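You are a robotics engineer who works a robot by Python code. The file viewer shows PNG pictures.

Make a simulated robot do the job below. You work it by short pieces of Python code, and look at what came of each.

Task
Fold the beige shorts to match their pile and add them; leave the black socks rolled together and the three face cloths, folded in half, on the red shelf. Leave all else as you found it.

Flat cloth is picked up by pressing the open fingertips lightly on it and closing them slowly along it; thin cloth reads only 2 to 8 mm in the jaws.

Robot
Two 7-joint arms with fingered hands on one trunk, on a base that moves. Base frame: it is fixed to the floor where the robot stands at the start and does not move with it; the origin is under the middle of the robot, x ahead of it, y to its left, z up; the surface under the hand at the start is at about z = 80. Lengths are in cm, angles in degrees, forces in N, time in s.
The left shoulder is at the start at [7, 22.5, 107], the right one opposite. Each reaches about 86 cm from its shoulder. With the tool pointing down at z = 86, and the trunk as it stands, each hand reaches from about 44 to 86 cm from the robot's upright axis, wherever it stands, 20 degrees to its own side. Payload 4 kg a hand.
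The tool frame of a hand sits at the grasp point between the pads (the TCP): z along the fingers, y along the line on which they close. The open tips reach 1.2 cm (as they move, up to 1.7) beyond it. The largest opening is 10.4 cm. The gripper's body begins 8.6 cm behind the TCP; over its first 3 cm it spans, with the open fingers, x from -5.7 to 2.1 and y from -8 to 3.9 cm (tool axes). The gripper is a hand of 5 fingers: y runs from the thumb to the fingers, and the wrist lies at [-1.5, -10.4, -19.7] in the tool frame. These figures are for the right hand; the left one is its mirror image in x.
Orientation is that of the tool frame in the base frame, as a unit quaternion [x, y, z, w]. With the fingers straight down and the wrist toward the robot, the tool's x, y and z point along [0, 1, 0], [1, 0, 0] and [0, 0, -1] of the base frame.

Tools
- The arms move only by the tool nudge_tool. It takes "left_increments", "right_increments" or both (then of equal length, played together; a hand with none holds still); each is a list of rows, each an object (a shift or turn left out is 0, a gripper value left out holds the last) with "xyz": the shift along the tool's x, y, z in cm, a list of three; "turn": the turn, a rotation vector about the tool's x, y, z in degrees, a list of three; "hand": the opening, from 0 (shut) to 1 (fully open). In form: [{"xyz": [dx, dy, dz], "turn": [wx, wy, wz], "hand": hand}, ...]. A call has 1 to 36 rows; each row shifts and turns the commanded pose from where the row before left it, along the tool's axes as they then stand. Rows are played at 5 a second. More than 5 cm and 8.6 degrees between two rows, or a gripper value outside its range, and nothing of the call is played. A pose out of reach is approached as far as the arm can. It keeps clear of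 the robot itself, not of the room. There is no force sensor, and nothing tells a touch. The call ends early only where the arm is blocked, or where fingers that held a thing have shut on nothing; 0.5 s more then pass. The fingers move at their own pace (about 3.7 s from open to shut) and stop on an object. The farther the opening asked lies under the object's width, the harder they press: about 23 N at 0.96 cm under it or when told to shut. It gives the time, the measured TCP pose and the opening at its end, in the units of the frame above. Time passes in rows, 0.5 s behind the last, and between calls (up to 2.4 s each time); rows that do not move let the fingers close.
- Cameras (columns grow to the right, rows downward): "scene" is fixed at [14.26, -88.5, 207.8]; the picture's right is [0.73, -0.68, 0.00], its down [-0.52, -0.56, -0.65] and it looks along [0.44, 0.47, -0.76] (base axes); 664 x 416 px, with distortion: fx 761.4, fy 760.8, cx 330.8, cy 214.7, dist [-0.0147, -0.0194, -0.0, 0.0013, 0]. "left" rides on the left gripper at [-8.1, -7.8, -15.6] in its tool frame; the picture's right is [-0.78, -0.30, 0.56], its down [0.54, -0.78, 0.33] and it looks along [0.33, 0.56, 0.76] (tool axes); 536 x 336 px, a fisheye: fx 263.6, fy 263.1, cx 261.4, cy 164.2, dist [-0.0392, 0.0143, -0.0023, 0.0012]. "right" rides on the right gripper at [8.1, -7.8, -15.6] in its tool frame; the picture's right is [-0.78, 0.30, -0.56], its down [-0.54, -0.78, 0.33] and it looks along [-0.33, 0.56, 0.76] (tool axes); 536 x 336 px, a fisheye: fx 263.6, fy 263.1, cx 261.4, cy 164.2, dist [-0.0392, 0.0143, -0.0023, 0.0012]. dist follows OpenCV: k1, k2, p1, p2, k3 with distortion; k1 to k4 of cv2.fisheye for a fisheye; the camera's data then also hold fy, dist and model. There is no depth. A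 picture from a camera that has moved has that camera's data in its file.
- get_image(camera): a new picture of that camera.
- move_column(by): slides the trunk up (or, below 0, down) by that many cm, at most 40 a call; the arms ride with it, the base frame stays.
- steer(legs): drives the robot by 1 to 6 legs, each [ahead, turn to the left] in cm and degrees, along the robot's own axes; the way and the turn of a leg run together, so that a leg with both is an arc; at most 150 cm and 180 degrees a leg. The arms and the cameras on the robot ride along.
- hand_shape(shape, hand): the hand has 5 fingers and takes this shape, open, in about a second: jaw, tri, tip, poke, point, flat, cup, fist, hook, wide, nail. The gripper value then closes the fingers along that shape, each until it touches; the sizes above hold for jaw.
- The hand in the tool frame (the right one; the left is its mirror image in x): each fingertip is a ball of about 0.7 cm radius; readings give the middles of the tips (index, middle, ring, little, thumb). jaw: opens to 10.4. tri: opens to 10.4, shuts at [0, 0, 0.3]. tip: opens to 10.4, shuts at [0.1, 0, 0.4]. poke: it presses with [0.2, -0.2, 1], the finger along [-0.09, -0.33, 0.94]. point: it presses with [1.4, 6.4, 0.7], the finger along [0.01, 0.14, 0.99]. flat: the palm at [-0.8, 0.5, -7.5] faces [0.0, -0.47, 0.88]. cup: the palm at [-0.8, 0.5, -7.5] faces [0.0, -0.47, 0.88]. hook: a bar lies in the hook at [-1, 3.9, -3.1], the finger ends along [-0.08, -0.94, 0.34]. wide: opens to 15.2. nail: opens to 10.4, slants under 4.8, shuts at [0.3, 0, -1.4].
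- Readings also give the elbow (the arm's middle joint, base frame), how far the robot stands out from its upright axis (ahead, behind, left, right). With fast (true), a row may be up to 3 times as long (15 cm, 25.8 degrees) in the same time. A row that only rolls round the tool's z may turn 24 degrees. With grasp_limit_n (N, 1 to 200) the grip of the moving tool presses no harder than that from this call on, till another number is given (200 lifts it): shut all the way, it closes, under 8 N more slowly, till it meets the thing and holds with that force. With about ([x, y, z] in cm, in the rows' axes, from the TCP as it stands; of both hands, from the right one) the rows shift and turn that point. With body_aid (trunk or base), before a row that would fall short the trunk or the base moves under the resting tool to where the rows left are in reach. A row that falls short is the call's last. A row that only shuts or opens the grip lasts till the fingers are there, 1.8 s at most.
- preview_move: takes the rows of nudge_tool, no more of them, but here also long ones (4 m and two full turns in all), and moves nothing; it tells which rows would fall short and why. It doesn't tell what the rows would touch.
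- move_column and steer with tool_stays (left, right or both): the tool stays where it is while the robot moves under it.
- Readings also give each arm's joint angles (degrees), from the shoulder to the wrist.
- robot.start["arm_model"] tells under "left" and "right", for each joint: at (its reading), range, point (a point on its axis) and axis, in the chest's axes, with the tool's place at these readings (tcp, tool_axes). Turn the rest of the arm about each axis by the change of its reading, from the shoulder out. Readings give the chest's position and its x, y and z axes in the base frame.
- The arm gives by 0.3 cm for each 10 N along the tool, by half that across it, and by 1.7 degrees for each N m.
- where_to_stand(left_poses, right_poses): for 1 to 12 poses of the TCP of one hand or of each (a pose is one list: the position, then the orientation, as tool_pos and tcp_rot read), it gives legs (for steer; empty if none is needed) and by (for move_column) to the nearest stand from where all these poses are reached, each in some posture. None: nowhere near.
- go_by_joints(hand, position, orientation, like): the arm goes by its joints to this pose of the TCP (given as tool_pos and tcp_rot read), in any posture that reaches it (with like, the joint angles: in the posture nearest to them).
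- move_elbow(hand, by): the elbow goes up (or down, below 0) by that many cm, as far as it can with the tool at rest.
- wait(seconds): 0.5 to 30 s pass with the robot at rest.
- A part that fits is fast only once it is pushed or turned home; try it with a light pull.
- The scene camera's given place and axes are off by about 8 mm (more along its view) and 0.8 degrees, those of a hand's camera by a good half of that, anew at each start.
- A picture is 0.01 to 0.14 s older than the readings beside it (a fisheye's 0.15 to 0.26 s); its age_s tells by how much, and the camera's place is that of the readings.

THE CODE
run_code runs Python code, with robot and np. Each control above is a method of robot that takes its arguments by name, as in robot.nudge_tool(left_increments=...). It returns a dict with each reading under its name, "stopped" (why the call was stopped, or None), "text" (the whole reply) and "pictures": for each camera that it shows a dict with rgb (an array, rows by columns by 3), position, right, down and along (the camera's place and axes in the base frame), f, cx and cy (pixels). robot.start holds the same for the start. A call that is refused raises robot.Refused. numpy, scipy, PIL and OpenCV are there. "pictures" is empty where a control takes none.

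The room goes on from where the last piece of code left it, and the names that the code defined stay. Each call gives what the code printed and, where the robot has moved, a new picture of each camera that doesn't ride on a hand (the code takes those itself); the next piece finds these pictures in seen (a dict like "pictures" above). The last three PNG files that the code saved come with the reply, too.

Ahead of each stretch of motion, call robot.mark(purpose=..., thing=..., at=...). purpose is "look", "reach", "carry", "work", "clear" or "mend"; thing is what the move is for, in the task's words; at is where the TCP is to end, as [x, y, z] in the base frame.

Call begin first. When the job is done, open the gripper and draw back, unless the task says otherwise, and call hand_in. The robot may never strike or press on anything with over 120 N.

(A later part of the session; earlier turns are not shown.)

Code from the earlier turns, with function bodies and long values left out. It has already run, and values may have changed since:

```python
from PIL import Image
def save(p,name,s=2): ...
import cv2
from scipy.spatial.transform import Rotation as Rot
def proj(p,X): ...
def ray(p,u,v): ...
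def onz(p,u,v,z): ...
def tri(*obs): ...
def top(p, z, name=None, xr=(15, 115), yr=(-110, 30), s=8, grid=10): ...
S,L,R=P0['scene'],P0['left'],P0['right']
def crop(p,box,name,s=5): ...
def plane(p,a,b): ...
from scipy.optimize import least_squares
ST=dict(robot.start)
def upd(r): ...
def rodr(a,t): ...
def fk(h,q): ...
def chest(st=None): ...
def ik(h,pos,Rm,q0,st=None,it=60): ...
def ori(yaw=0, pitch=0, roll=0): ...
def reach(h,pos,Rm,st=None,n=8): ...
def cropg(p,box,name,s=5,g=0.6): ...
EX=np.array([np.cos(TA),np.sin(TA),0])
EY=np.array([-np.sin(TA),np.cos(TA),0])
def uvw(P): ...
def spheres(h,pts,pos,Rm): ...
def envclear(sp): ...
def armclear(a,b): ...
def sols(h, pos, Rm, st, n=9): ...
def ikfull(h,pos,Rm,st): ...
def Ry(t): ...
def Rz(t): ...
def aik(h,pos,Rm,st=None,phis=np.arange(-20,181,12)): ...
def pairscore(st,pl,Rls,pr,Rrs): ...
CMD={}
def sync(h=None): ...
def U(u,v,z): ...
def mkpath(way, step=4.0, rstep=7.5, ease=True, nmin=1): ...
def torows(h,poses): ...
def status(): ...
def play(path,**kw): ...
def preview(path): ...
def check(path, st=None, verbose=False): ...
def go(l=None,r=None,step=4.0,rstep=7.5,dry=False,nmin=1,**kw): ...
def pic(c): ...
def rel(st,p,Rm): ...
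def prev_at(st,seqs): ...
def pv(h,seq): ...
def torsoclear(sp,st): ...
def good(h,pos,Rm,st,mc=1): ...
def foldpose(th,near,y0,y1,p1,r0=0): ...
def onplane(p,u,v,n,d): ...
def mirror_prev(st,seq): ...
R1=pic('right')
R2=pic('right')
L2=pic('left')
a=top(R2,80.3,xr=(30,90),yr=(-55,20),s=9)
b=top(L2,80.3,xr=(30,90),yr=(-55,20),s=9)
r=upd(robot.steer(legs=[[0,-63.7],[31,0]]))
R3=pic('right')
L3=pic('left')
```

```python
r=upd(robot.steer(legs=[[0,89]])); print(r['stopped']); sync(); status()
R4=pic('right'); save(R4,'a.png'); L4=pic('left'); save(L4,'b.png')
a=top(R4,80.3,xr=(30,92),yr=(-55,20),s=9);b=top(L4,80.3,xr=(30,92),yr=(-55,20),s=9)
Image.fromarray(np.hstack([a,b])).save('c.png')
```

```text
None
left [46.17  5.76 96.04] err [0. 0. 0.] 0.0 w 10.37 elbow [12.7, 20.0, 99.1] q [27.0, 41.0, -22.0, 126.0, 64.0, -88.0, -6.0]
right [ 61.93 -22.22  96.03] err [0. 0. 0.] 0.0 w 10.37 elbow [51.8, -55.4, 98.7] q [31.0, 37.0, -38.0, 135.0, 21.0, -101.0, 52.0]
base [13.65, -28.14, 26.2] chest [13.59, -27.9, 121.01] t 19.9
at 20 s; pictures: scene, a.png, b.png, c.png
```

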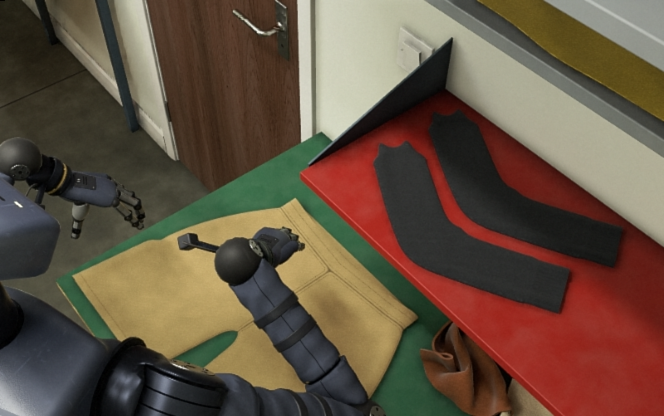

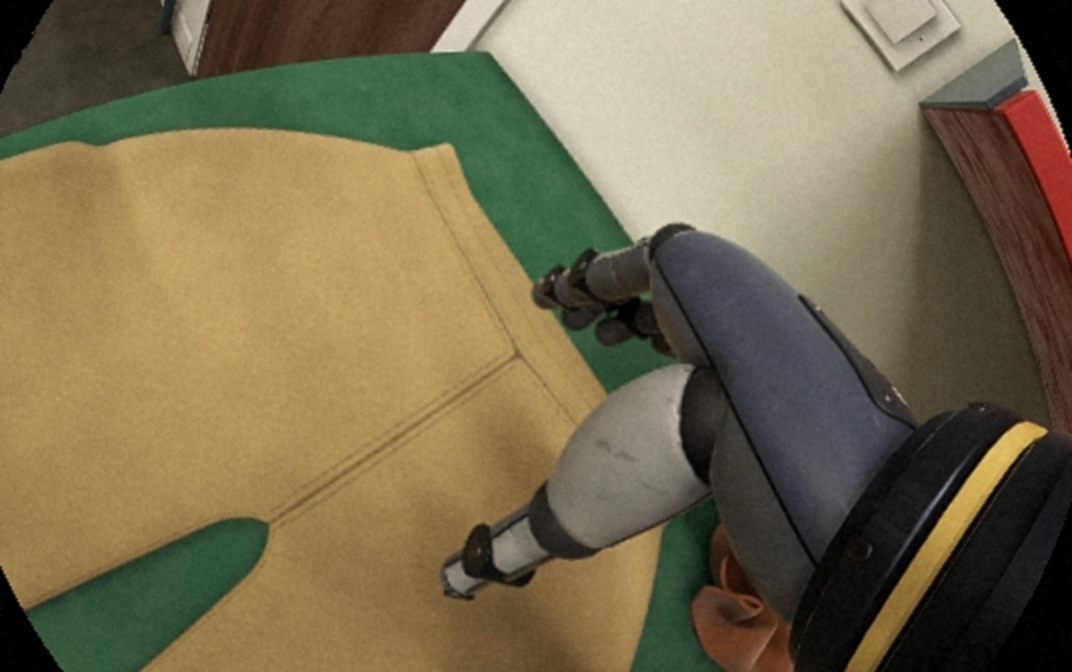

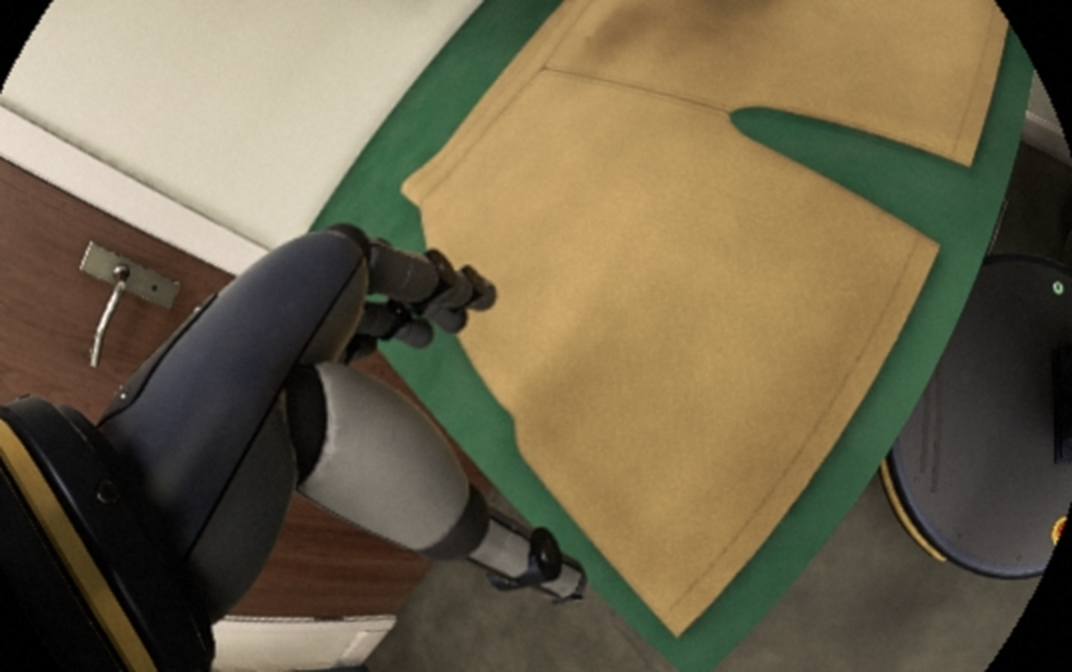

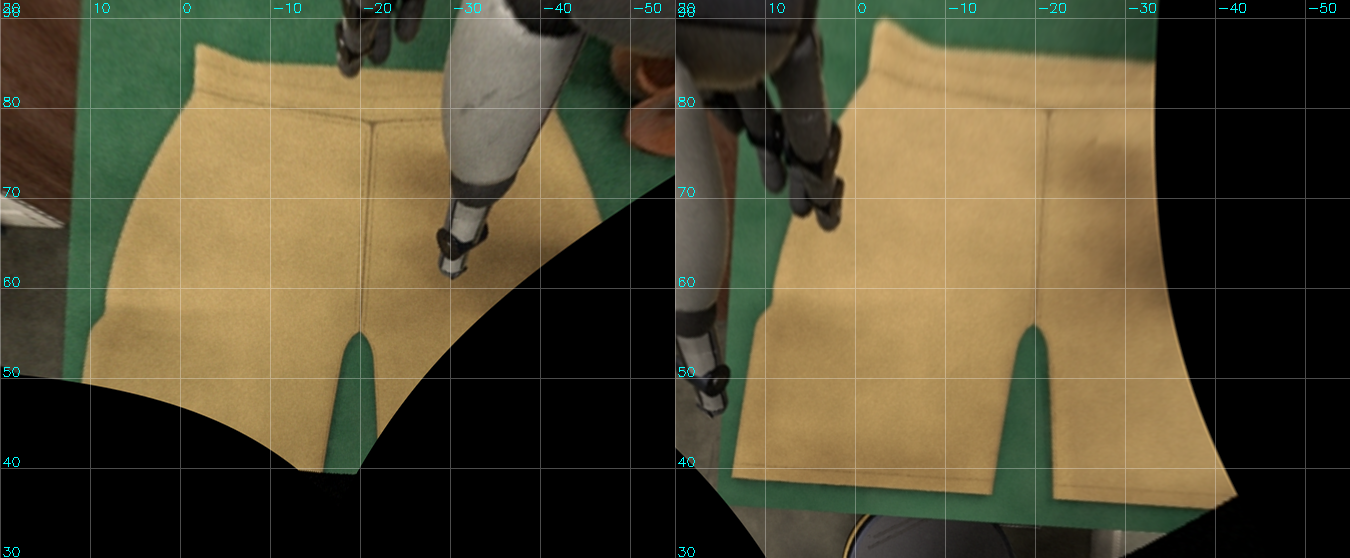

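```python
S1=seen['scene']
RAW=dict(S=S,L=L,R=R,R1=R1,R2=R2,L2=L2,R3=R3,L3=L3,R4=R4,L4=L4)
OBS={ # pixel coordinates in the doubled pictures
'ihL':[('S',288,747),('L',912,594),('R',86,373),('R1',105,396),('R2',302,620),('L2',778,70),('L4',939,245)],
'ihR':[('S',326,801),('L',963,563),('R',122,405),('R1',135,423),('R2',403,667),('L2',775,20),('L4',971,166)],
'ohL':[('L2',751,428),('L4',678,637),('S',152,554),('R1',1,292)],
'ohR':[('R',291,527),('R1',278,524),('L3',915,358)],
'band':[('S',658,542),('L',799,285),('R',274,185),('R1',262,227),('R2',549,212),('L2',427,113),('R4',517,354),('L4',545,68)],
'crotch':[('S',474,662),('L',884,437),('R',180,287),('R1',183,319),('R2',463,396),('L2',589,72),('R4',268,524),('L4',730,115)],
'tcBL':[('S',642,264),('L',547,272),('R',238,27),('R1',227,73),('R4',489,51)],
'tcFR':[('R3',524,242),('L3',457,114),('R1',523,659)],
'wL':[('S',590,397),('L',658,315),('R',220,101),('R1',213,149),('R2',435,64),('R4',450,143),('L4',402,186)],
'wR':[('S',836,634),('L',884,182),('R',386,231),('R1',360,266)],
'shelf':[('S',601,346),('L',822,143),('R',307,51),('R1',279,133)],
'sockA':[('S',760,287),('R',409,17),('R1',367,91)],
'sockB':[('S',1229,535),('R',672,183),('R1',607,227)],
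'pNL':[('R3',186,331),('L3',632,203),('R',429,600),('R1',396,589)],
'pNR':[('R3',494,207),('L3',441,128),('R',568,656),('R1',522,642)],
'pink':[('R',320,538),('R1',303,532),('L3',858,326)],
}
CAL={'scene':np.zeros(6),'left':np.zeros(6),'right':np.zeros(6)}
camof=lambda k:{'S':'scene','L':'left','R':'right'}[k[0]]
def fixc(p,c):
    q=dict(p); Rm=np.array([p['right'],p['down'],p['along']]).T; Rn=Rm@Rot.from_rotvec(np.radians(c[3:])).as_matrix()
    q['position']=p['position']+Rm@c[:3]; q['right'],q['down'],q['along']=Rn.T; return q
def bundle():
    names=list(OBS); X0=np.array([tri(*[(RAW[k],u/2-.25,v/2-.25) for k,u,v in OBS[n]])[0] for n in names])
    def f(x):
        cal=dict(zip(CAL,x[:18].reshape(3,6))); X=x[18:].reshape(-1,3); PP={k:fixc(p,cal[camof(k)]) for k,p in RAW.items()}; e=[]
        for n,Xi in zip(names,X):
            for k,u,v in OBS[n]: e+=list((proj(PP[k],Xi)-[u/2-.25,v/2-.25])/0.6)
        e+=list(cal['scene']/[.6,.6,1,.5,.5,.5])+list(cal['left']/[.3,.3,.4,.3,.3,.3])+list(cal['right']/[.3,.3,.4,.3,.3,.3])
        return np.array(e)
    r=least_squares(f,np.r_[np.zeros(18),X0.ravel()],loss='soft_l1')
    for k,c in zip(list(CAL),r.x[:18].reshape(3,6)): CAL[k]=c; print(k,c.round(2))
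    print('rms',np.sqrt(np.mean(f(r.x)**2))*0.6)
    PT=dict(zip(names,r.x[18:].reshape(-1,3)))
    for n in names: print(n,PT[n].round(2),uvw(PT[n]).round(1))
    return PT
PT=bundle()
def pic(c):
    p=robot.get_image(camera=c)['pictures'][c]; q=fixc(p,CAL[c]); q['raw']=p; return q
```

```text
scene [ 0.13 -0.16  0.6  -0.17  0.19 -0.16]
left [0.32 0.35 0.34 0.4  0.34 0.06]
right [ 0.54 -0.23 -0.14 -0.26 -0.54  0.57]
rms 0.5470907091042064
ihL [ 36.71 -14.8   80.52] [ 37.4 -12.8  80.5]
ihR [ 36.17 -21.69  80.43] [ 37.3 -19.7  80.4]
ohL [38.75 13.21 80.61] [38.  15.3 80.6]
ohR [ 34.22 -49.69  81.55] [ 36.8 -47.8  81.5]
band [ 77.97 -21.2   80.63] [ 79.  -17.   80.6]
crotch [ 55.17 -19.55  80.39] [ 56.1 -16.6  80.4]
tcBL [104.49  10.01  80.59] [103.8  15.6  80.6]
tcFR [  27.44 -101.64   80.15] [  32.8 -100.    80.2]
wL [85.1  -2.71 82.23] [85.1  1.8 82.2]
wR [ 82.97 -41.26  80.61] [ 85.  -36.8  80.6]
shelf [ 69.89 -22.73 116.55] [ 71.  -19.  116.6]
sockA [ 83.7  -27.4  117.52] [ 85.  -22.9 117.5]
sockB [ 91.04 -68.64 117.  ] [ 94.6 -63.7 117. ]
pNL [ 32.85 -71.21  82.76] [ 36.6 -69.4  82.8]
pNR [ 30.93 -98.17  82.82] [ 36.1 -96.4  82.8]
pink [ 34.74 -53.39  83.54] [ 37.5 -51.5  83.5]
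at 20 s; pictures: none, as the robot has not moved
```

```python
def tips(h):
    p=np.array(ST[h+'_tool_pos']); Rm=Rot.from_quat(ST[h+'_tcp_rot']).as_matrix()
    return p+np.array(ST[h+'_fingertips'])@Rm.T
l=[(U(40,12,85),ori(-88),5.0)]
r_=[(U(73,-8,89),ori(15,4),7.0),(U(82,0,85.5),ori(5),4.6)]
l=[(U(42.5,11,91),ori(-62),7.5)]+l
p=go(l,r_,dry=True)
```

```text
(9, {'left': (7.8, 'table', 8), 'right': (7.0, 'red', 4), 'arms': (15.8, 3)}, {'left': [11.0, 21.0, 100.0], 'right': [55.0, -33.0, 103.0]})
every row is in reach
left fingertips at the last pose, as now bent (base frame): [[40.2, 4.1, 84.7], [41.9, 4.0, 84.6], [43.6, 4.0, 85.0], [45.1, 4.4, 86.9], [40.4, 15.8, 84.8]]
right fingertips at the last pose, as now bent (base frame): [[87.6, -3.3, 85.2], [87.9, -5.0, 85.1], [88.0, -6.7, 85.5], [87.9, -8.2, 87.4], [76.0, -4.9, 85.3]]
at 20 s; pictures: scene
```

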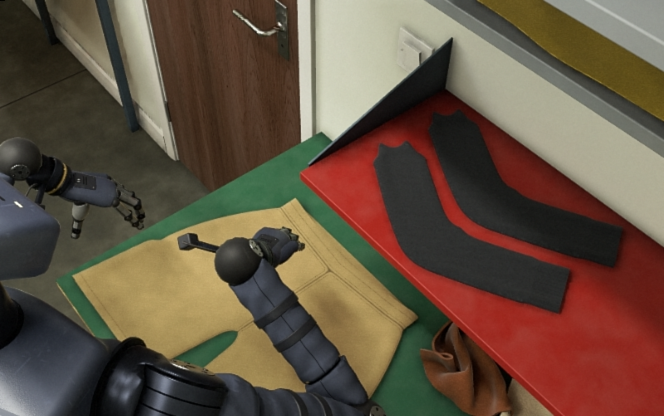

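```python
robot.mark(purpose='reach',thing='beige shorts',at=U(40,12,85).round(1).tolist())
play(p); status(); print(ST['left_fingertips'],ST['right_fingertips'])
def mark_pts(p,pts,name,s=2,box=None):
    im=cv2.resize(p['rgb'],None,fx=s,fy=s,interpolation=cv2.INTER_CUBIC)
    for X in pts:
        u,v=(proj(p,X)+0.5)*s-0.5; cv2.circle(im,(int(round(u)),int(round(v))),3,(0,255,255),1)
    if box: im=im[box[1]*s:box[3]*s,box[0]*s:box[2]*s]
    if name: Image.fromarray(im).save(name)
    return im
def look(hs=('left','right'),z=None):
    out={}
    for h,n in zip(hs,'abc'):
        q=pic(h); out[h]=q; pts=[]
        if h!='scene' and z is not None:
            T=tips(h)[[0,1,4]]; pts=list(T)+[np.r_[t[:2],z] for t in T]
        mark_pts(q,pts,n+'.png')
    return out
V=look(z=80.5)
```

```text
left [40.6   9.87 85.  ] err [0.02 0.02 0.  ] 0.2 w 5.11 elbow [11.1, 20.7, 99.8] q [25.0, 44.0, -29.0, 102.0, 88.0, -96.0, -79.0]
right [81.83 -4.43 85.55] err [-0.05 -0.07  0.05] 0.1 w 4.88 elbow [54.6, -32.8, 103.2] q [55.0, 2.0, -44.0, 54.0, 6.0, -75.0, 56.0]
base [13.65, -28.14, 26.2] chest [13.55, -27.87, 121.06] t 22.2
[[-0.57, 3.23, 0.39], [1.15, 3.29, 0.43], [2.65, 3.33, 0.02], [4.28, 3.48, -1.21], [-0.04, -3.29, 0.38]] [[0.56, 3.06, 0.4], [-1.11, 3.16, 0.38], [-2.67, 3.1, 0.01], [-4.29, 3.34, -1.2], [0.01, -3.29, 0.23]]
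at 22 s; pictures: scene, a.png, b.png
```

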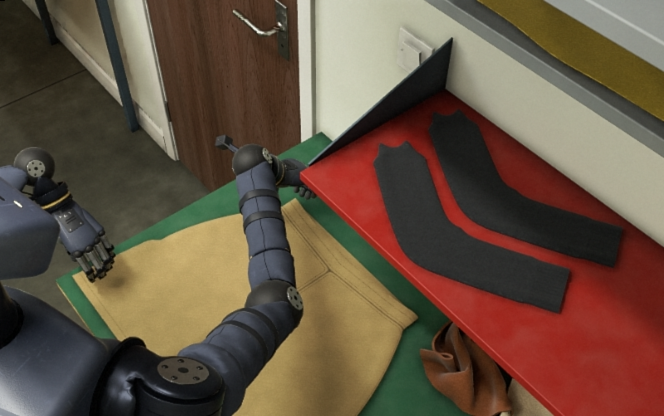

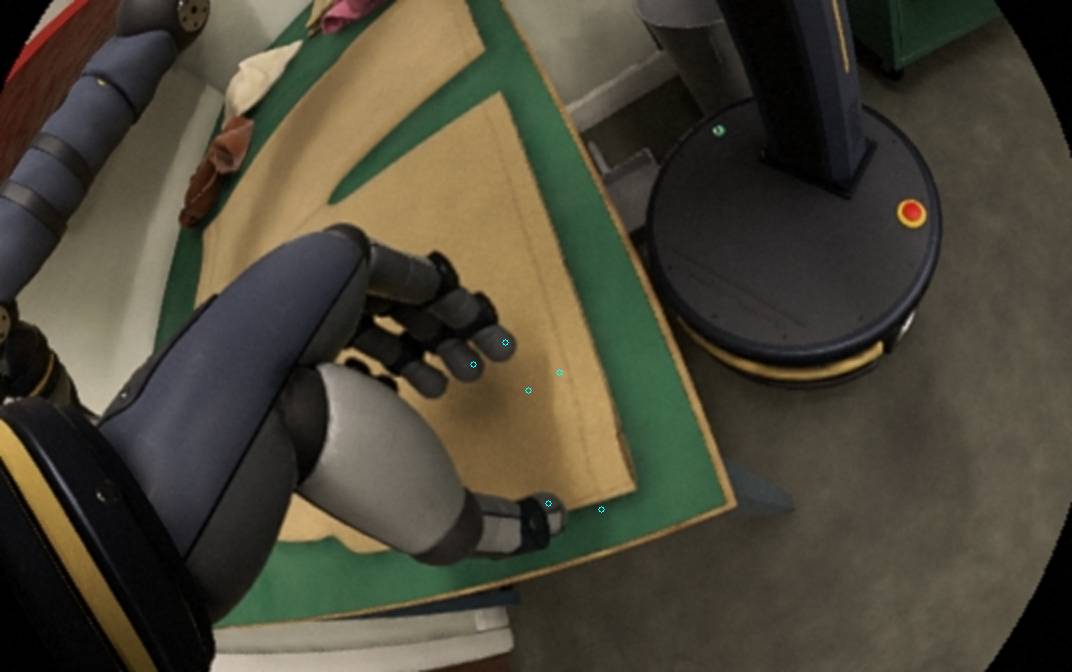

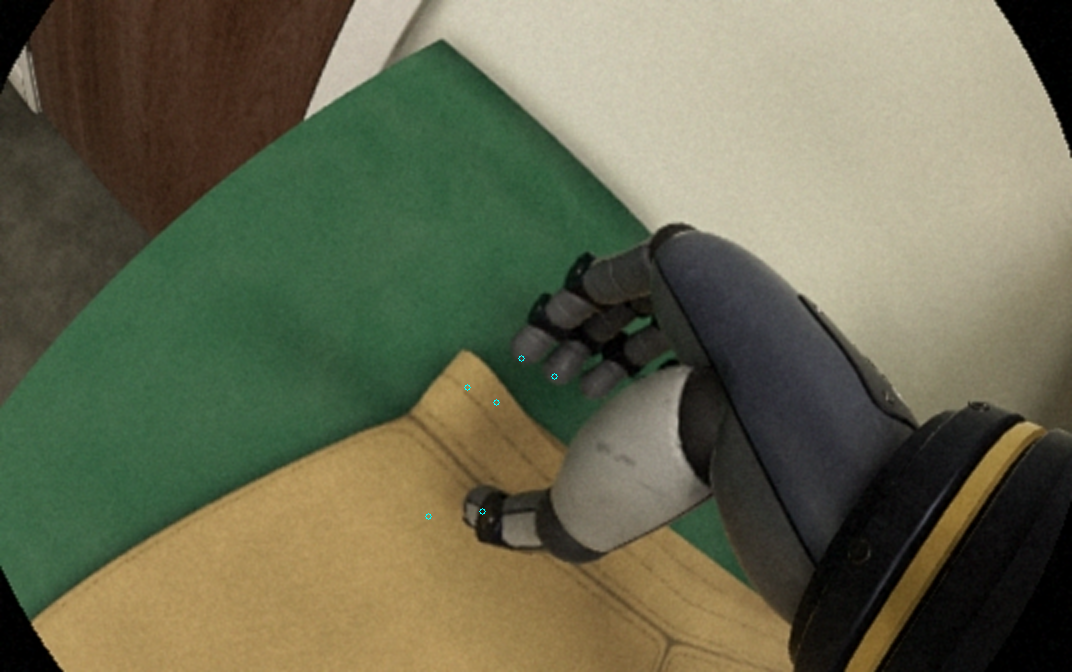

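```python
a=mark_pts(V['left'],tips('left'),None,6,(195,140,300,280)); b=mark_pts(V['right'],tips('right'),None,6,(220,140,325,280))
Image.fromarray(np.hstack([a,b])).save('a.png')
RAW['L5']=V['left']['raw'];RAW['R5']=V['right']['raw']
OBS['ihL'].append(('L5',501,92));OBS['ihR'].append(('L5',484,50));OBS['ohL'].append(('L5',636,489));OBS['tcBL'].append(('R5',442,39));OBS['band'].append(('R5',667,640));OBS['wL'].append(('R5',466,349))
OBS['tcFL']=[('L5',726,502),('L2',796,467),('S',114,559)]
PT=bundle()
T5={h:tips(h) for h in ('left','right')}
for h,k in (('left','L5'),('right','R5')): print(h,(proj(fixc(RAW[k],CAL[h]),T5[h])*2).round(),(proj(RAW[k],T5[h])*2).round())
```

```text
scene [ 0.24  0.01  0.29 -0.12  0.16 -0.31]
left [ 0.54  0.38  0.39  0.4   0.21 -0.02]
right [ 0.48 -0.04 -0.07 -0.14 -0.51  0.59]
rms 0.5832714952161793
ihL [ 36.71 -14.87  80.32] [ 37.4 -12.9  80.3]
ihR [ 36.18 -21.77  80.3 ] [ 37.3 -19.8  80.3]
ohL [38.63 13.12 80.48] [37.9 15.2 80.5]
ohR [ 34.25 -49.65  81.73] [ 36.8 -47.8  81.7]
band [ 78.08 -21.24  80.44] [ 79.1 -17.1  80.4]
crotch [ 55.18 -19.62  80.24] [ 56.1 -16.7  80.2]
tcBL [104.31   9.88  80.88] [103.6  15.4  80.9]
tcFR [  27.4  -101.74   79.98] [  32.8 -100.1   80. ]
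wL [85.59 -2.48 81.69] [85.6  2.1 81.7]
wR [ 83.12 -41.29  80.41] [ 85.2 -36.8  80.4]
shelf [ 69.86 -22.77 116.46] [ 71.  -19.  116.5]
sockA [ 83.77 -27.4  117.43] [ 85.1 -22.9 117.4]
sockB [ 91.28 -68.73 116.85] [ 94.8 -63.8 116.8]
pNL [ 32.8  -71.21  82.59] [ 36.5 -69.4  82.6]
pNR [ 30.9  -98.25  82.65] [ 36.1 -96.5  82.7]
pink [ 34.79 -53.3   83.78] [ 37.6 -51.4  83.8]
tcFL [35.61 15.11 80.26] [34.8 17.  80.3]
left [[500. 341.]
 [468. 363.]
 [434. 378.]
 [385. 386.]
 [542. 502.]] [[516. 347.]
 [484. 368.]
 [451. 382.]
 [402. 391.]
 [559. 505.]]
right [[522. 354.]
 [555. 372.]
 [588. 390.]
 [637. 396.]
 [483. 508.]] [[529. 354.]
 [561. 373.]
 [595. 391.]
 [643. 397.]
 [490. 508.]]
at 22 s; pictures: a.png
```

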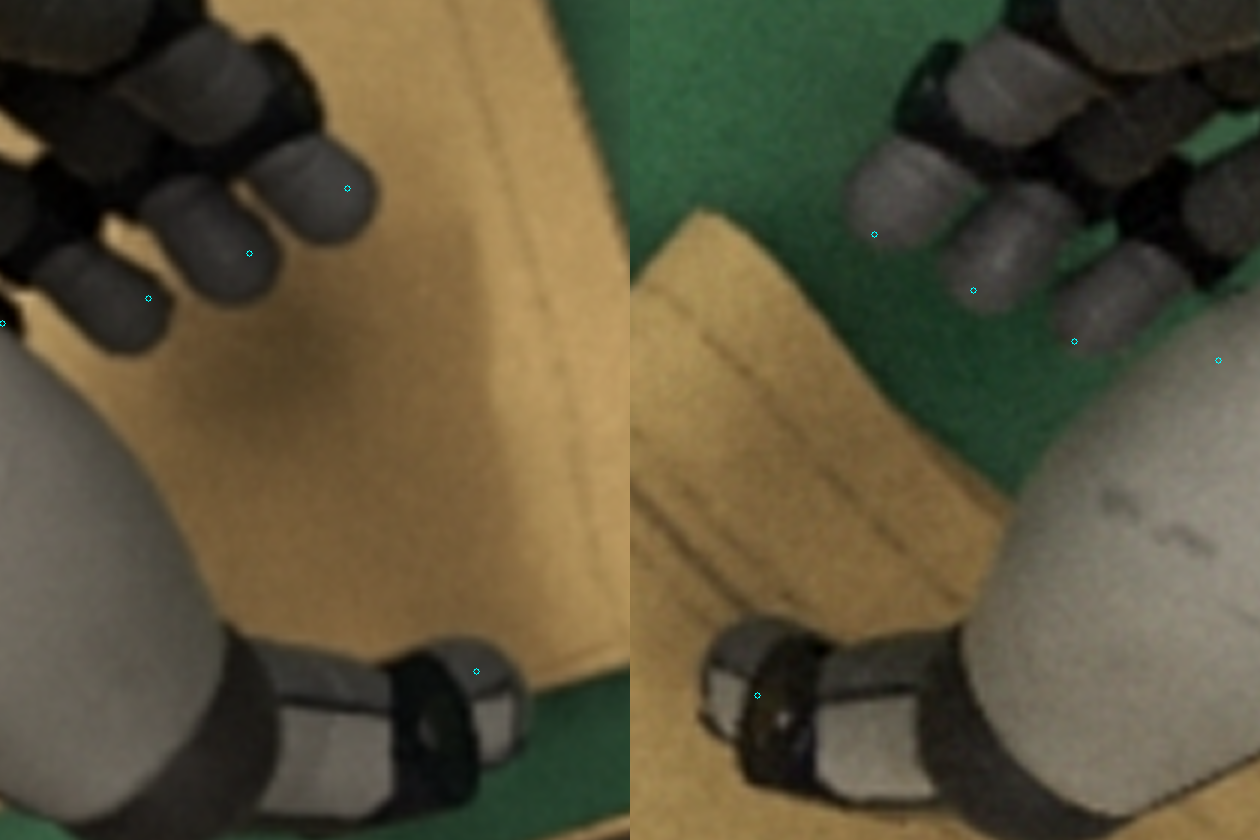

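```python
robot.mark(purpose='reach',thing='beige shorts',at=U(40.2,11.4,81.3).round(1).tolist())
go([(U(40.2,11.4,82.5),ori(-90),None),(U(40.2,11.4,81.35),None,None)],[(U(82.3,0.5,82.8),ori(3),None),(U(82.3,0.5,81.35),None,None)],step=1.2)
status(); print(ST['left_fingertips'],ST['right_fingertips']); print(tips('left').round(2),tips('right').round(2))
V=look()
```

```text
left [40.77  9.31 81.38] err [0.02 0.07 0.03] 0.3 w 4.95 elbow [11.3, 19.8, 98.8] q [24.0, 42.0, -32.0, 98.0, 85.0, -94.0, -84.0]
right [82.23 -3.94 81.33] err [ 0.02 -0.06 -0.02] 0.1 w 4.64 elbow [53.7, -31.0, 103.1] q [55.0, -1.0, -45.0, 44.0, 3.0, -68.0, 60.0]
base [13.65, -28.13, 26.2] chest [13.56, -27.87, 121.06] t 23.6
[[-0.57, 3.23, 0.39], [1.07, 3.14, 0.41], [2.65, 3.33, 0.02], [4.28, 3.48, -1.21], [-0.05, -3.16, 0.33]] [[0.57, 2.94, 0.43], [-1.07, 3.01, 0.43], [-2.67, 3.1, 0.01], [-4.29, 3.34, -1.2], [-0.07, -3.15, 0.29]]
[[40.2   6.08 81.  ]
 [41.84  6.17 80.98]
 [43.42  5.98 81.37]
 [45.05  5.83 82.6 ]
 [40.72 12.47 81.04]] [[85.14 -3.22 80.9 ]
 [85.29 -4.86 80.91]
 [85.46 -6.45 81.33]
 [85.78 -8.05 82.54]
 [79.09 -4.17 81.04]]
at 24 s; pictures: scene, a.png, b.png
```

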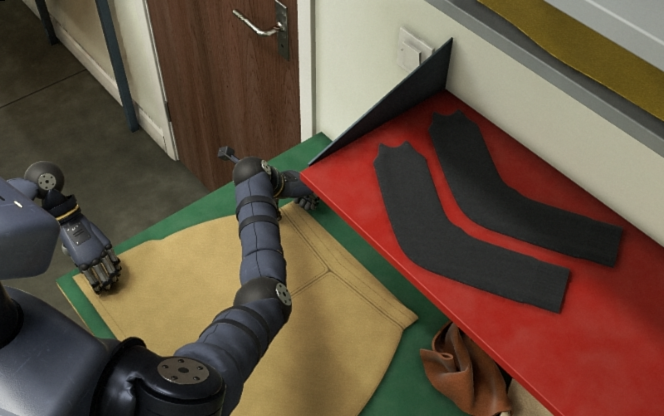

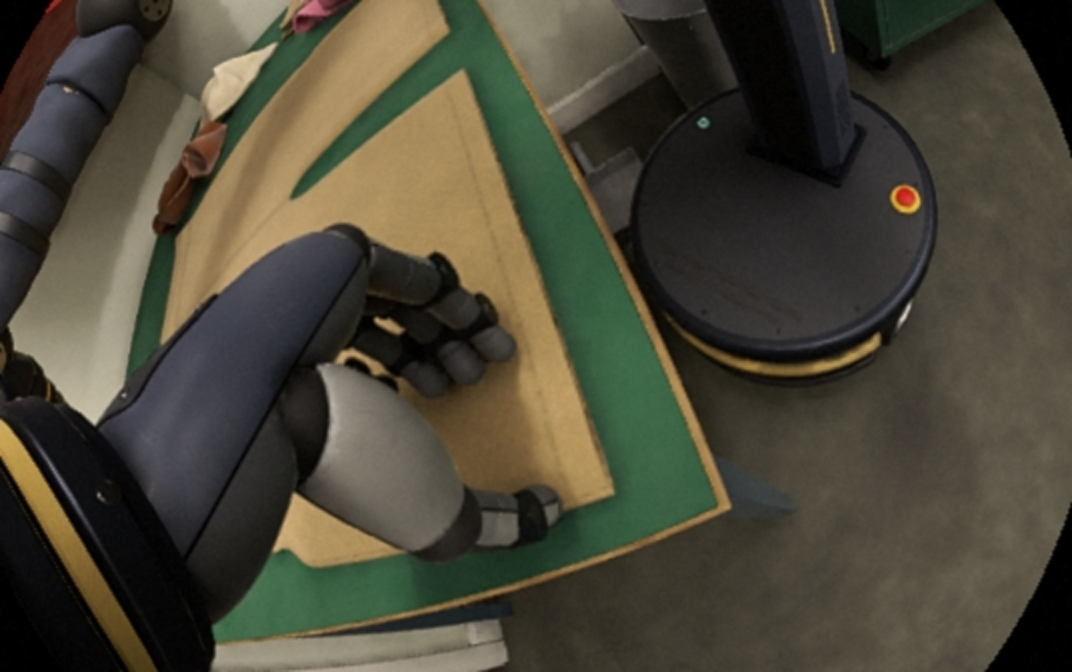

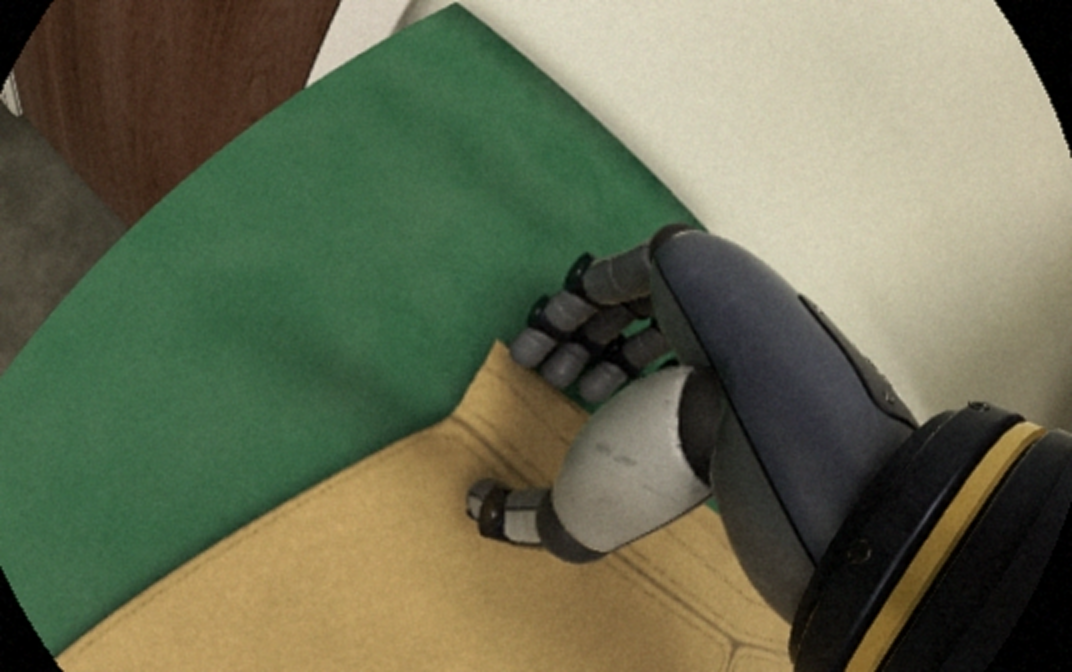

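```python
def dz(h,d): return CMD[h][0]+[0,0,d]
go([(dz('left',-0.3),None,None)],[(dz('right',-0.3),None,None)])
status(); print(ST['left_fingertips'],ST['right_fingertips']); print(tips('left').round(2),tips('right').round(2))
V=look()
```

```text
left [40.77  9.29 81.28] err [0.02 0.05 0.23] 0.3 w 4.95 elbow [11.3, 19.8, 98.7] q [24.0, 42.0, -32.0, 98.0, 85.0, -94.0, -84.0]
right [82.22 -3.93 81.21] err [ 0.01 -0.05  0.16] 0.2 w 4.64 elbow [53.6, -31.0, 103.2] q [55.0, -1.0, -45.0, 43.0, 3.0, -68.0, 60.0]
base [13.65, -28.14, 26.2] chest [13.5, -27.91, 121.07] t 24.2
[[-0.57, 3.23, 0.39], [1.07, 3.14, 0.41], [2.65, 3.33, 0.02], [4.28, 3.48, -1.21], [0.01, -3.24, 0.33]] [[0.57, 2.94, 0.43], [-1.07, 3.01, 0.43], [-2.67, 3.1, 0.01], [-4.29, 3.34, -1.2], [-0.07, -3.15, 0.29]]
[[40.2   6.06 80.91]
 [41.84  6.15 80.89]
 [43.42  5.96 81.28]
 [45.05  5.82 82.51]
 [40.78 12.53 80.93]] [[85.13 -3.21 80.79]
 [85.28 -4.85 80.79]
 [85.45 -6.44 81.21]
 [85.77 -8.04 82.42]
 [79.08 -4.16 80.91]]
at 24 s; pictures: scene, a.png, b.png
```

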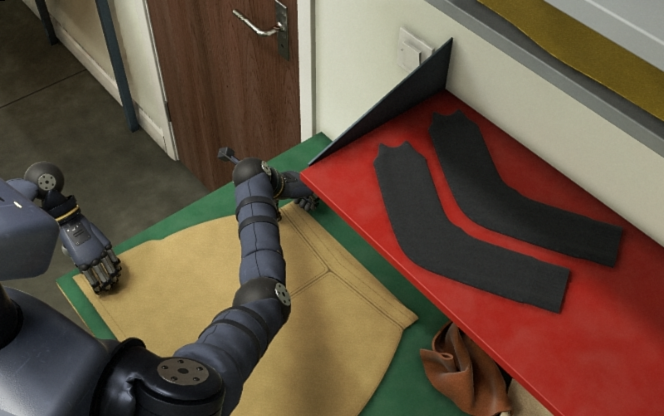

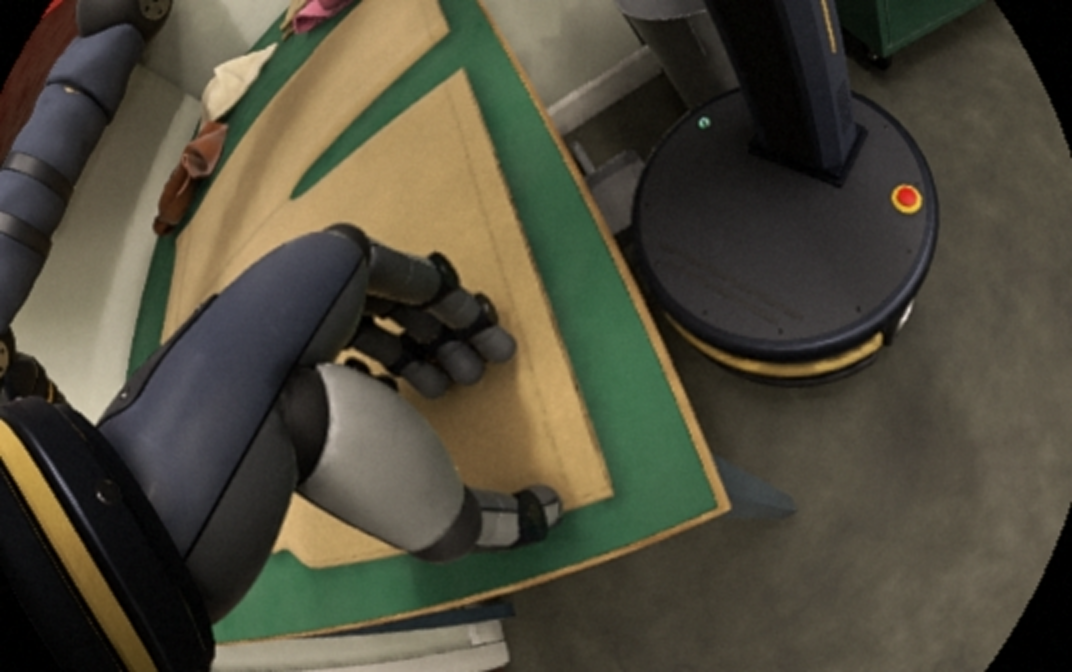

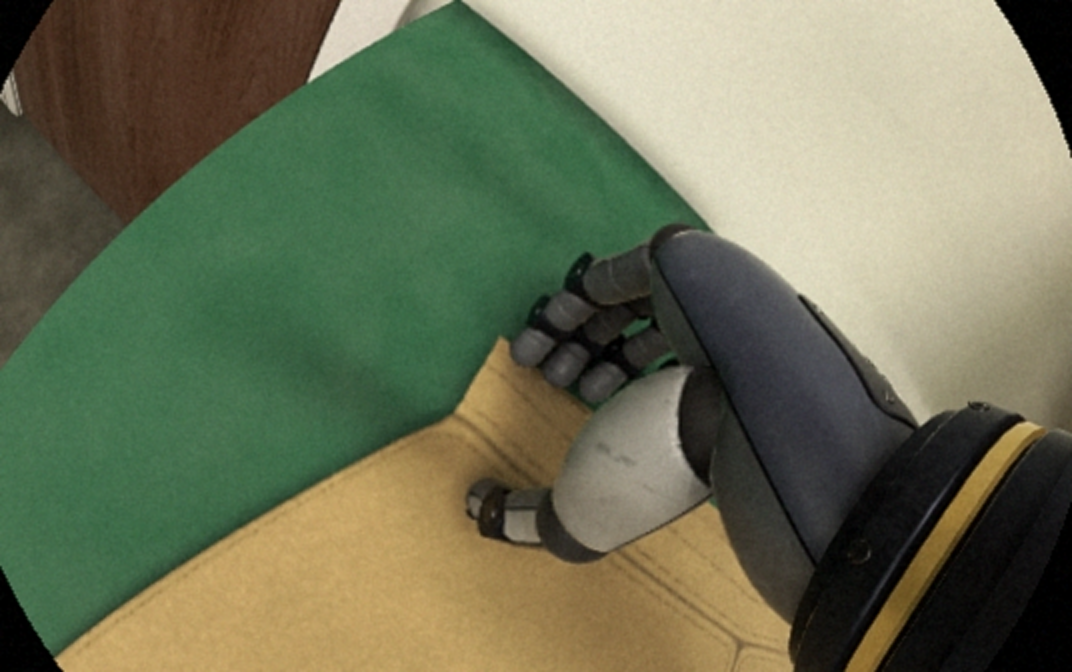

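```python
def close(hs,shift=None,n=12,hold=3,**kw):
    path={}
    for h in hs:
        p,Rm,o=CMD[h]; s=np.array((shift or {}).get(h,[0,0,0]),float)
        path[h]=[(p+s*(i+1)/n,Rm,o*(1-(i+1)/n)) for i in range(n)]+[(p+s,Rm,0)]*hold
    return play(path,**kw)
close(['left','right'],{'left':-1.5*EY,'right':-1.2*EX})
status(); print(ST['left_fingertips'],ST['right_fingertips'])
V=look()
```

```text
left [40.58  7.86 81.28] err [-0.09  0.11  0.23] 0.3 w 0.55 elbow [11.2, 19.5, 98.4] q [23.0, 42.0, -32.0, 100.0, 84.0, -93.0, -82.0]
right [81.04 -3.92 81.34] err [ 0.03 -0.1   0.29] 0.4 w 0.0 elbow [53.3, -31.6, 102.3] q [53.0, -1.0, -45.0, 48.0, 2.0, -70.0, 61.0]
base [13.65, -28.13, 26.2] chest [13.47, -27.92, 121.06] t 27.7
[[-0.51, 1.09, 0.35], [1.13, 0.8, 0.25], [2.66, 0.51, 0.1], [4.26, 0.61, -1.19], [0.03, 0.0, -0.03]] [[0.83, 0.37, 0.51], [-1.04, 0.2, 0.34], [-2.63, 0.06, -0.01], [-4.34, 0.23, -1.18], [-0.03, -0.01, 0.3]]
at 28 s; pictures: scene, a.png, b.png
```

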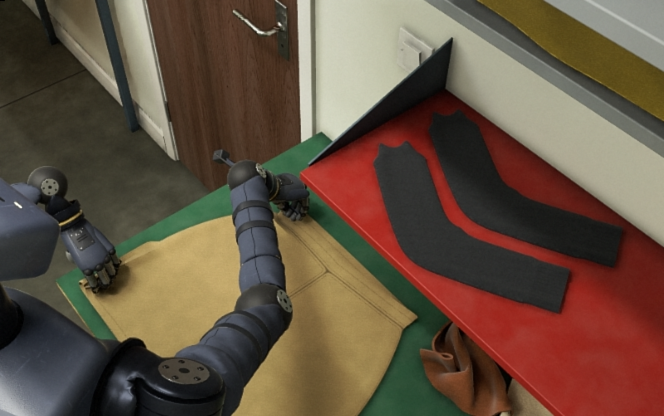

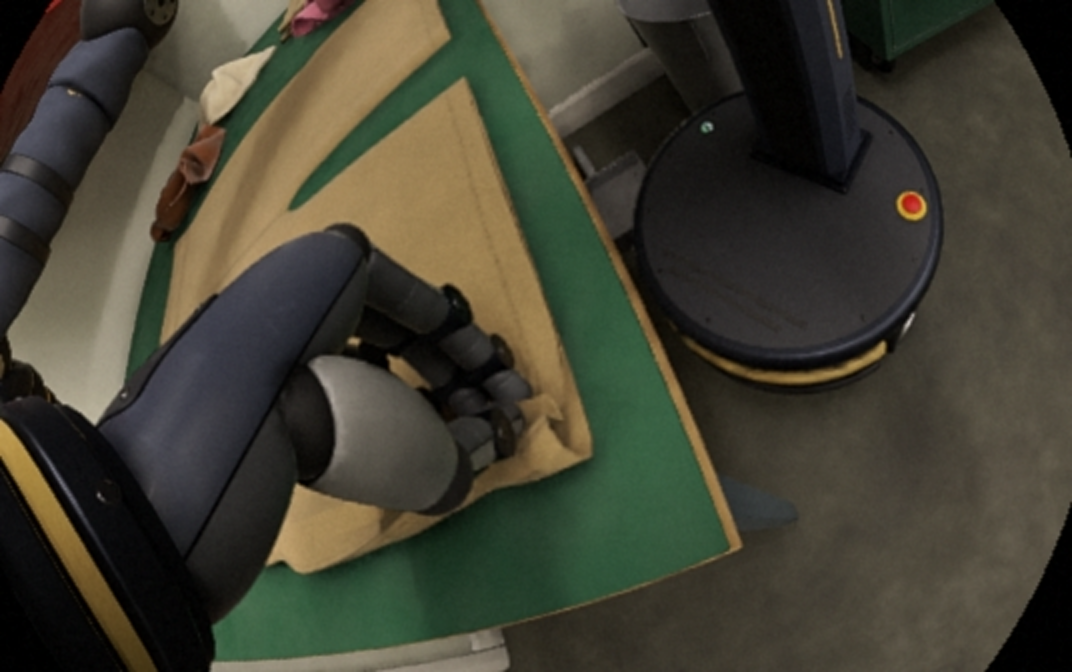

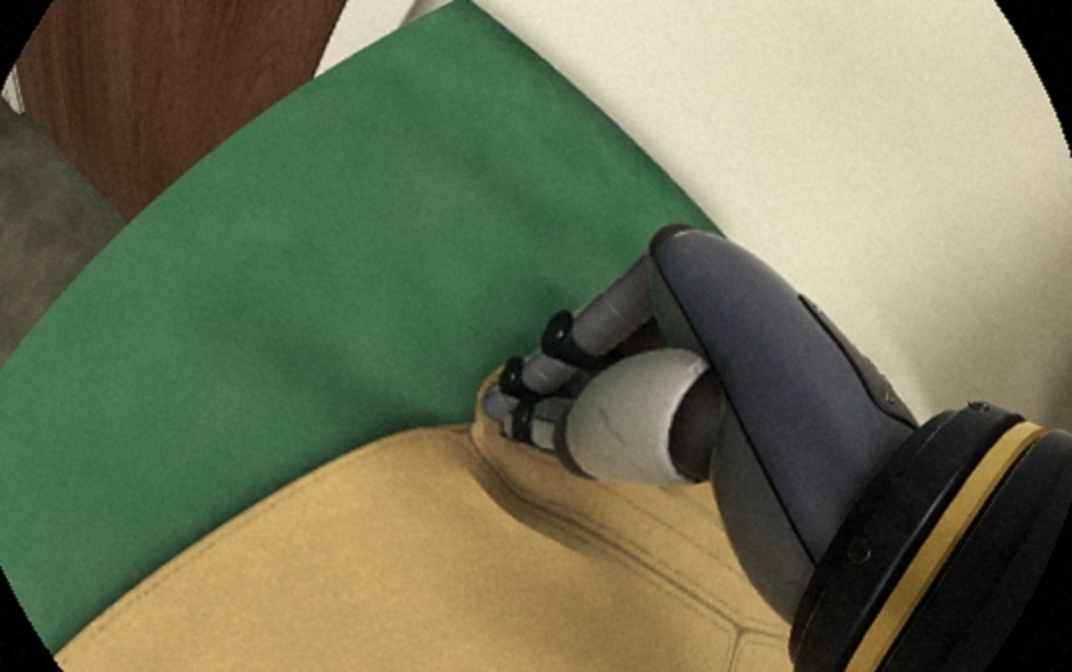

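```python
robot.mark(purpose='work',thing='beige shorts',at=dz('right',3).round(1).tolist())
go([(dz('left',2.5),None,None)],[(dz('right',3),None,None)],step=1.0)
status()
V=look()
```

```text
left [40.69  7.8  83.58] err [0.02 0.05 0.03] 0.3 w 0.04 elbow [11.5, 20.0, 99.0] q [25.0, 42.0, -31.0, 102.0, 86.0, -95.0, -79.0]
right [81.03 -3.81 84.13] err [0.02 0.01 0.08] 0.2 w 0.0 elbow [54.1, -32.1, 102.9] q [54.0, 1.0, -46.0, 52.0, 5.0, -75.0, 60.0]
base [13.65, -28.14, 26.2] chest [13.59, -27.85, 121.07] t 29.4
at 30 s; pictures: scene, a.png, b.png
```

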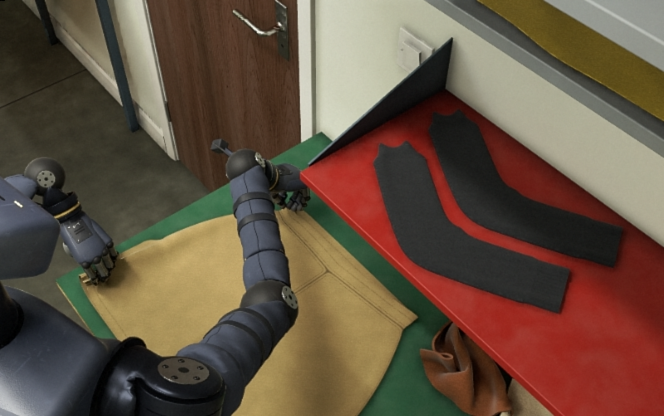

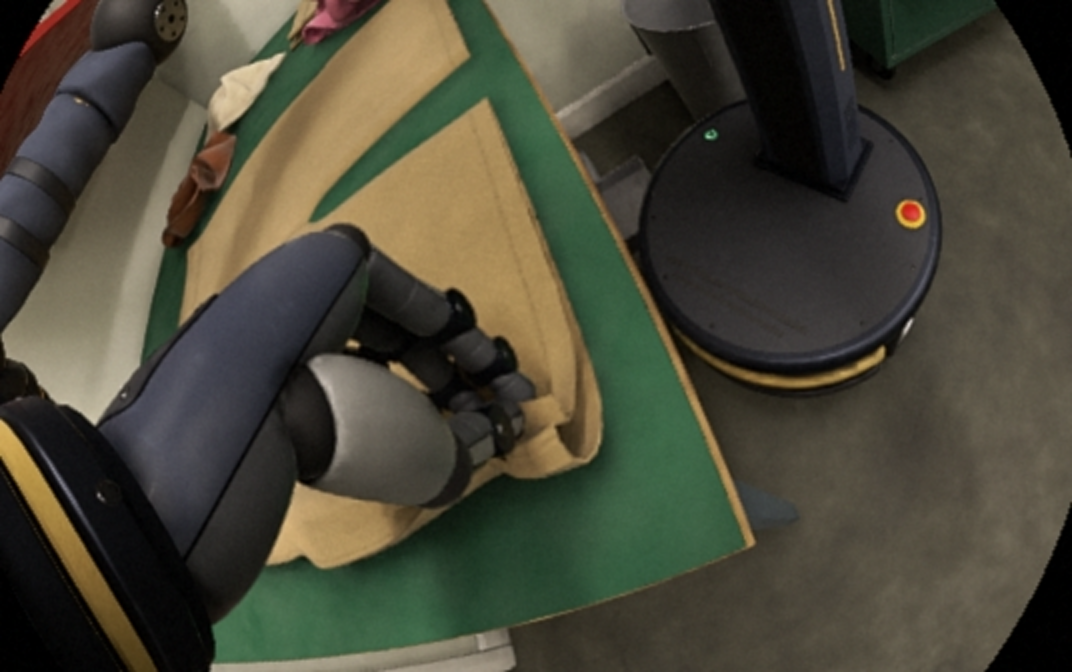

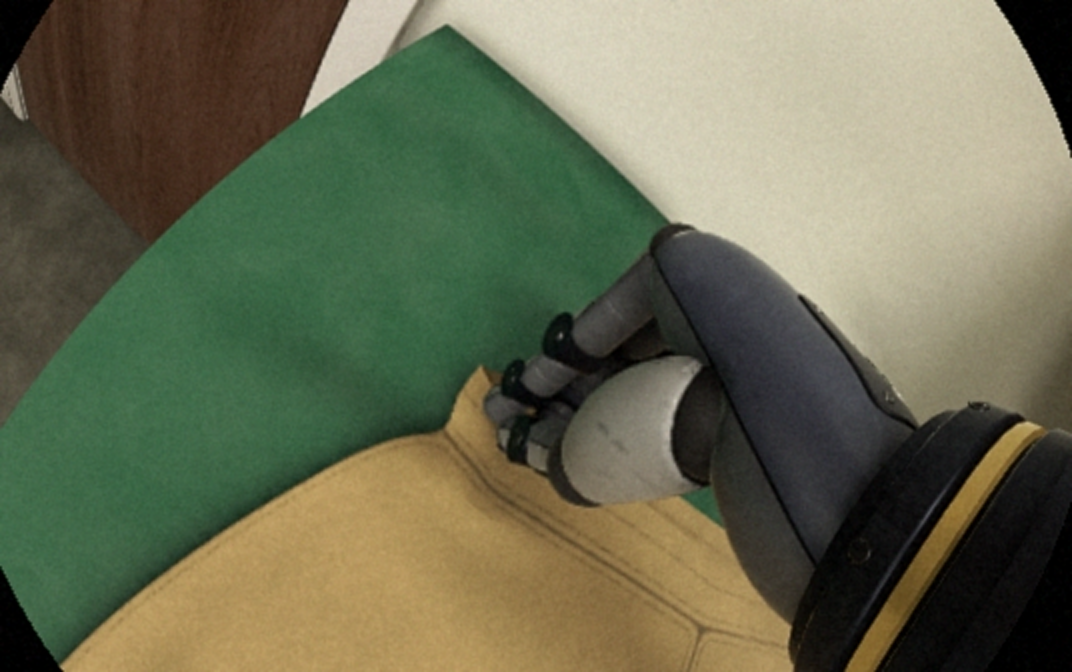

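```python
def topu(p,z,name=None,ur=(30,105),vr=(-102,20),s=8,grid=5,pts=()):
    us=np.arange(ur[1],ur[0],-1/s); vs=np.arange(vr[1],vr[0],-1/s)
    A,B=np.meshgrid(us,vs,indexing='ij'); W=A[...,None]*EX+B[...,None]*EY+np.array([0,0,z])
    uv=proj(p,W).astype(np.float32); im=np.ascontiguousarray(cv2.remap(p['rgb'],uv[...,0],uv[...,1],cv2.INTER_CUBIC))
    if grid:
        ov=im.copy(); G=lambda r:range(int(np.ceil(r[0]/grid))*grid,int(r[1])+1,grid)
        for x in G(ur): r=int(round((ur[1]-x)*s)); cv2.line(ov,(0,r),(im.shape[1],r),(255,255,255),1)
        for y in G(vr): c=int(round((vr[1]-y)*s)); cv2.line(ov,(c,0),(c,im.shape[0]),(255,255,255),1)
        im=cv2.addWeighted(ov,0.22,im,0.78,0)
        for x in G(ur): cv2.putText(im,str(x),(2,int(round((ur[1]-x)*s))-2),0,0.42,(0,255,255),1)
        for y in G(vr): cv2.putText(im,str(y),(int(round((vr[1]-y)*s))+2,12),0,0.42,(0,255,255),1)
    for X in pts:
        a=uvw(X); cv2.circle(im,(int((vr[1]-a[1])*s),int((ur[1]-a[0])*s)),3,(255,0,255),1)
    if name: Image.fromarray(im).save(name)
    return im
topu(V['right'],80.6,'a.png',(62,92),(-20,16),24)
for yw,rl in ((85,-15),(75,-15),(60,-10)):
    print(yw,go(r=[(U(77.5,1,84),ori(yw,0,rl),5.0),(U(77.5,1,81.2),None,None)],dry=True) is None)
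```

```text
(13, {'left': (6.3, 'table', 0), 'right': (4.2, 'table', 12), 'arms': (18.5, 5)}, {'left': [11.0, 20.0, 99.0], 'right': [57.0, -40.0, 103.0]})
every row is in reach
right fingertips at the last pose, as now bent (base frame): [[76.9, -3.0, 80.7], [78.7, -2.8, 81.2], [80.1, -3.1, 82.0], [81.3, -2.9, 83.5], [77.6, -3.7, 81.1]]
85 False
(12, {'left': (6.3, 'table', 0), 'right': (4.2, 'table', 11), 'arms': (18.0, 6)}, {'left': [11.0, 20.0, 99.0], 'right': [56.0, -39.0, 102.0]})
every row is in reach
right fingertips at the last pose, as now bent (base frame): [[76.9, -2.9, 80.7], [78.8, -3.1, 81.2], [80.0, -3.5, 82.0], [81.3, -3.6, 83.5], [77.5, -3.7, 81.1]]
75 False
(10, {'left': (6.3, 'table', 0), 'right': (4.2, 'table', 9), 'arms': (18.2, 5)}, {'left': [11.0, 20.0, 99.0], 'right': [55.0, -38.0, 101.0]})
every row is in reach
right fingertips at the last pose, as now bent (base frame): [[77.0, -2.8, 80.7], [78.7, -3.4, 81.1], [79.9, -4.2, 81.7], [81.2, -4.7, 83.2], [77.4, -3.7, 81.1]]
60 False
at 30 s; pictures: scene, a.png
```

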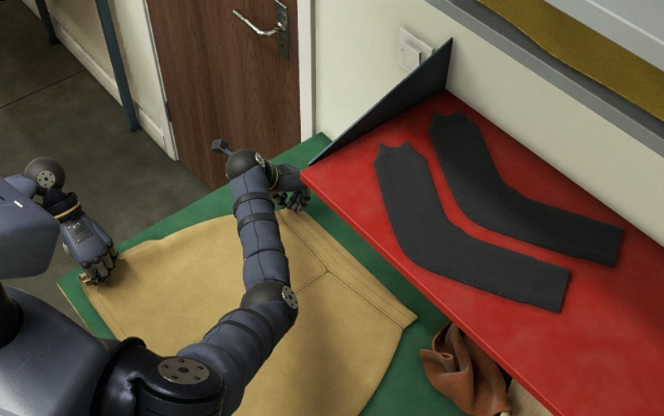

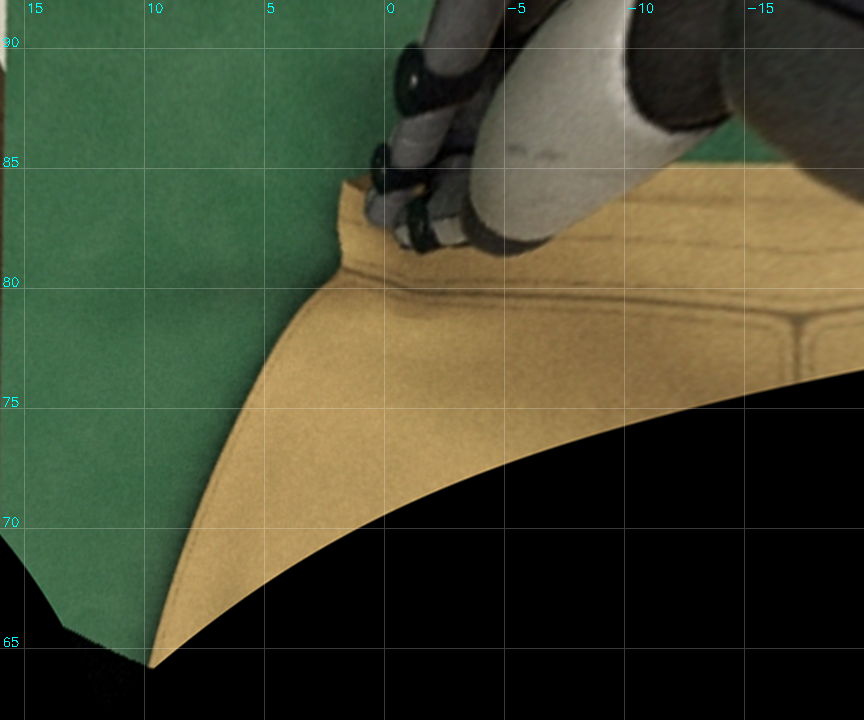

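```python
robot.mark(purpose='mend',thing='beige shorts',at=U(76.6,2.4,81.1).round(1).tolist())
go(r=[(U(77.2,2.4,84.3),ori(62,0,-4),5.6),(U(76.6,2.6,83.2),ori(70,0,-5),5.6)])
go(r=[(U(76.6,2.6,81.1),None,None)],step=1.0)
status(); V=look(['right'])
```

```text
left [40.68  7.8  83.56] err [0.01 0.05 0.01] 0.3 w 0.08 elbow [11.5, 20.0, 99.0] q [25.0, 42.0, -31.0, 102.0, 86.0, -95.0, -79.0]
right [76.63 -1.58 81.18] err [ 0.   -0.1   0.08] 0.2 w 5.42 elbow [55.3, -36.9, 101.9] q [52.0, 9.0, -50.0, 56.0, 45.0, -54.0, -14.0]
base [13.65, -28.13, 26.2] chest [13.57, -27.87, 121.07] t 33.7
at 34 s; pictures: scene, a.png
```

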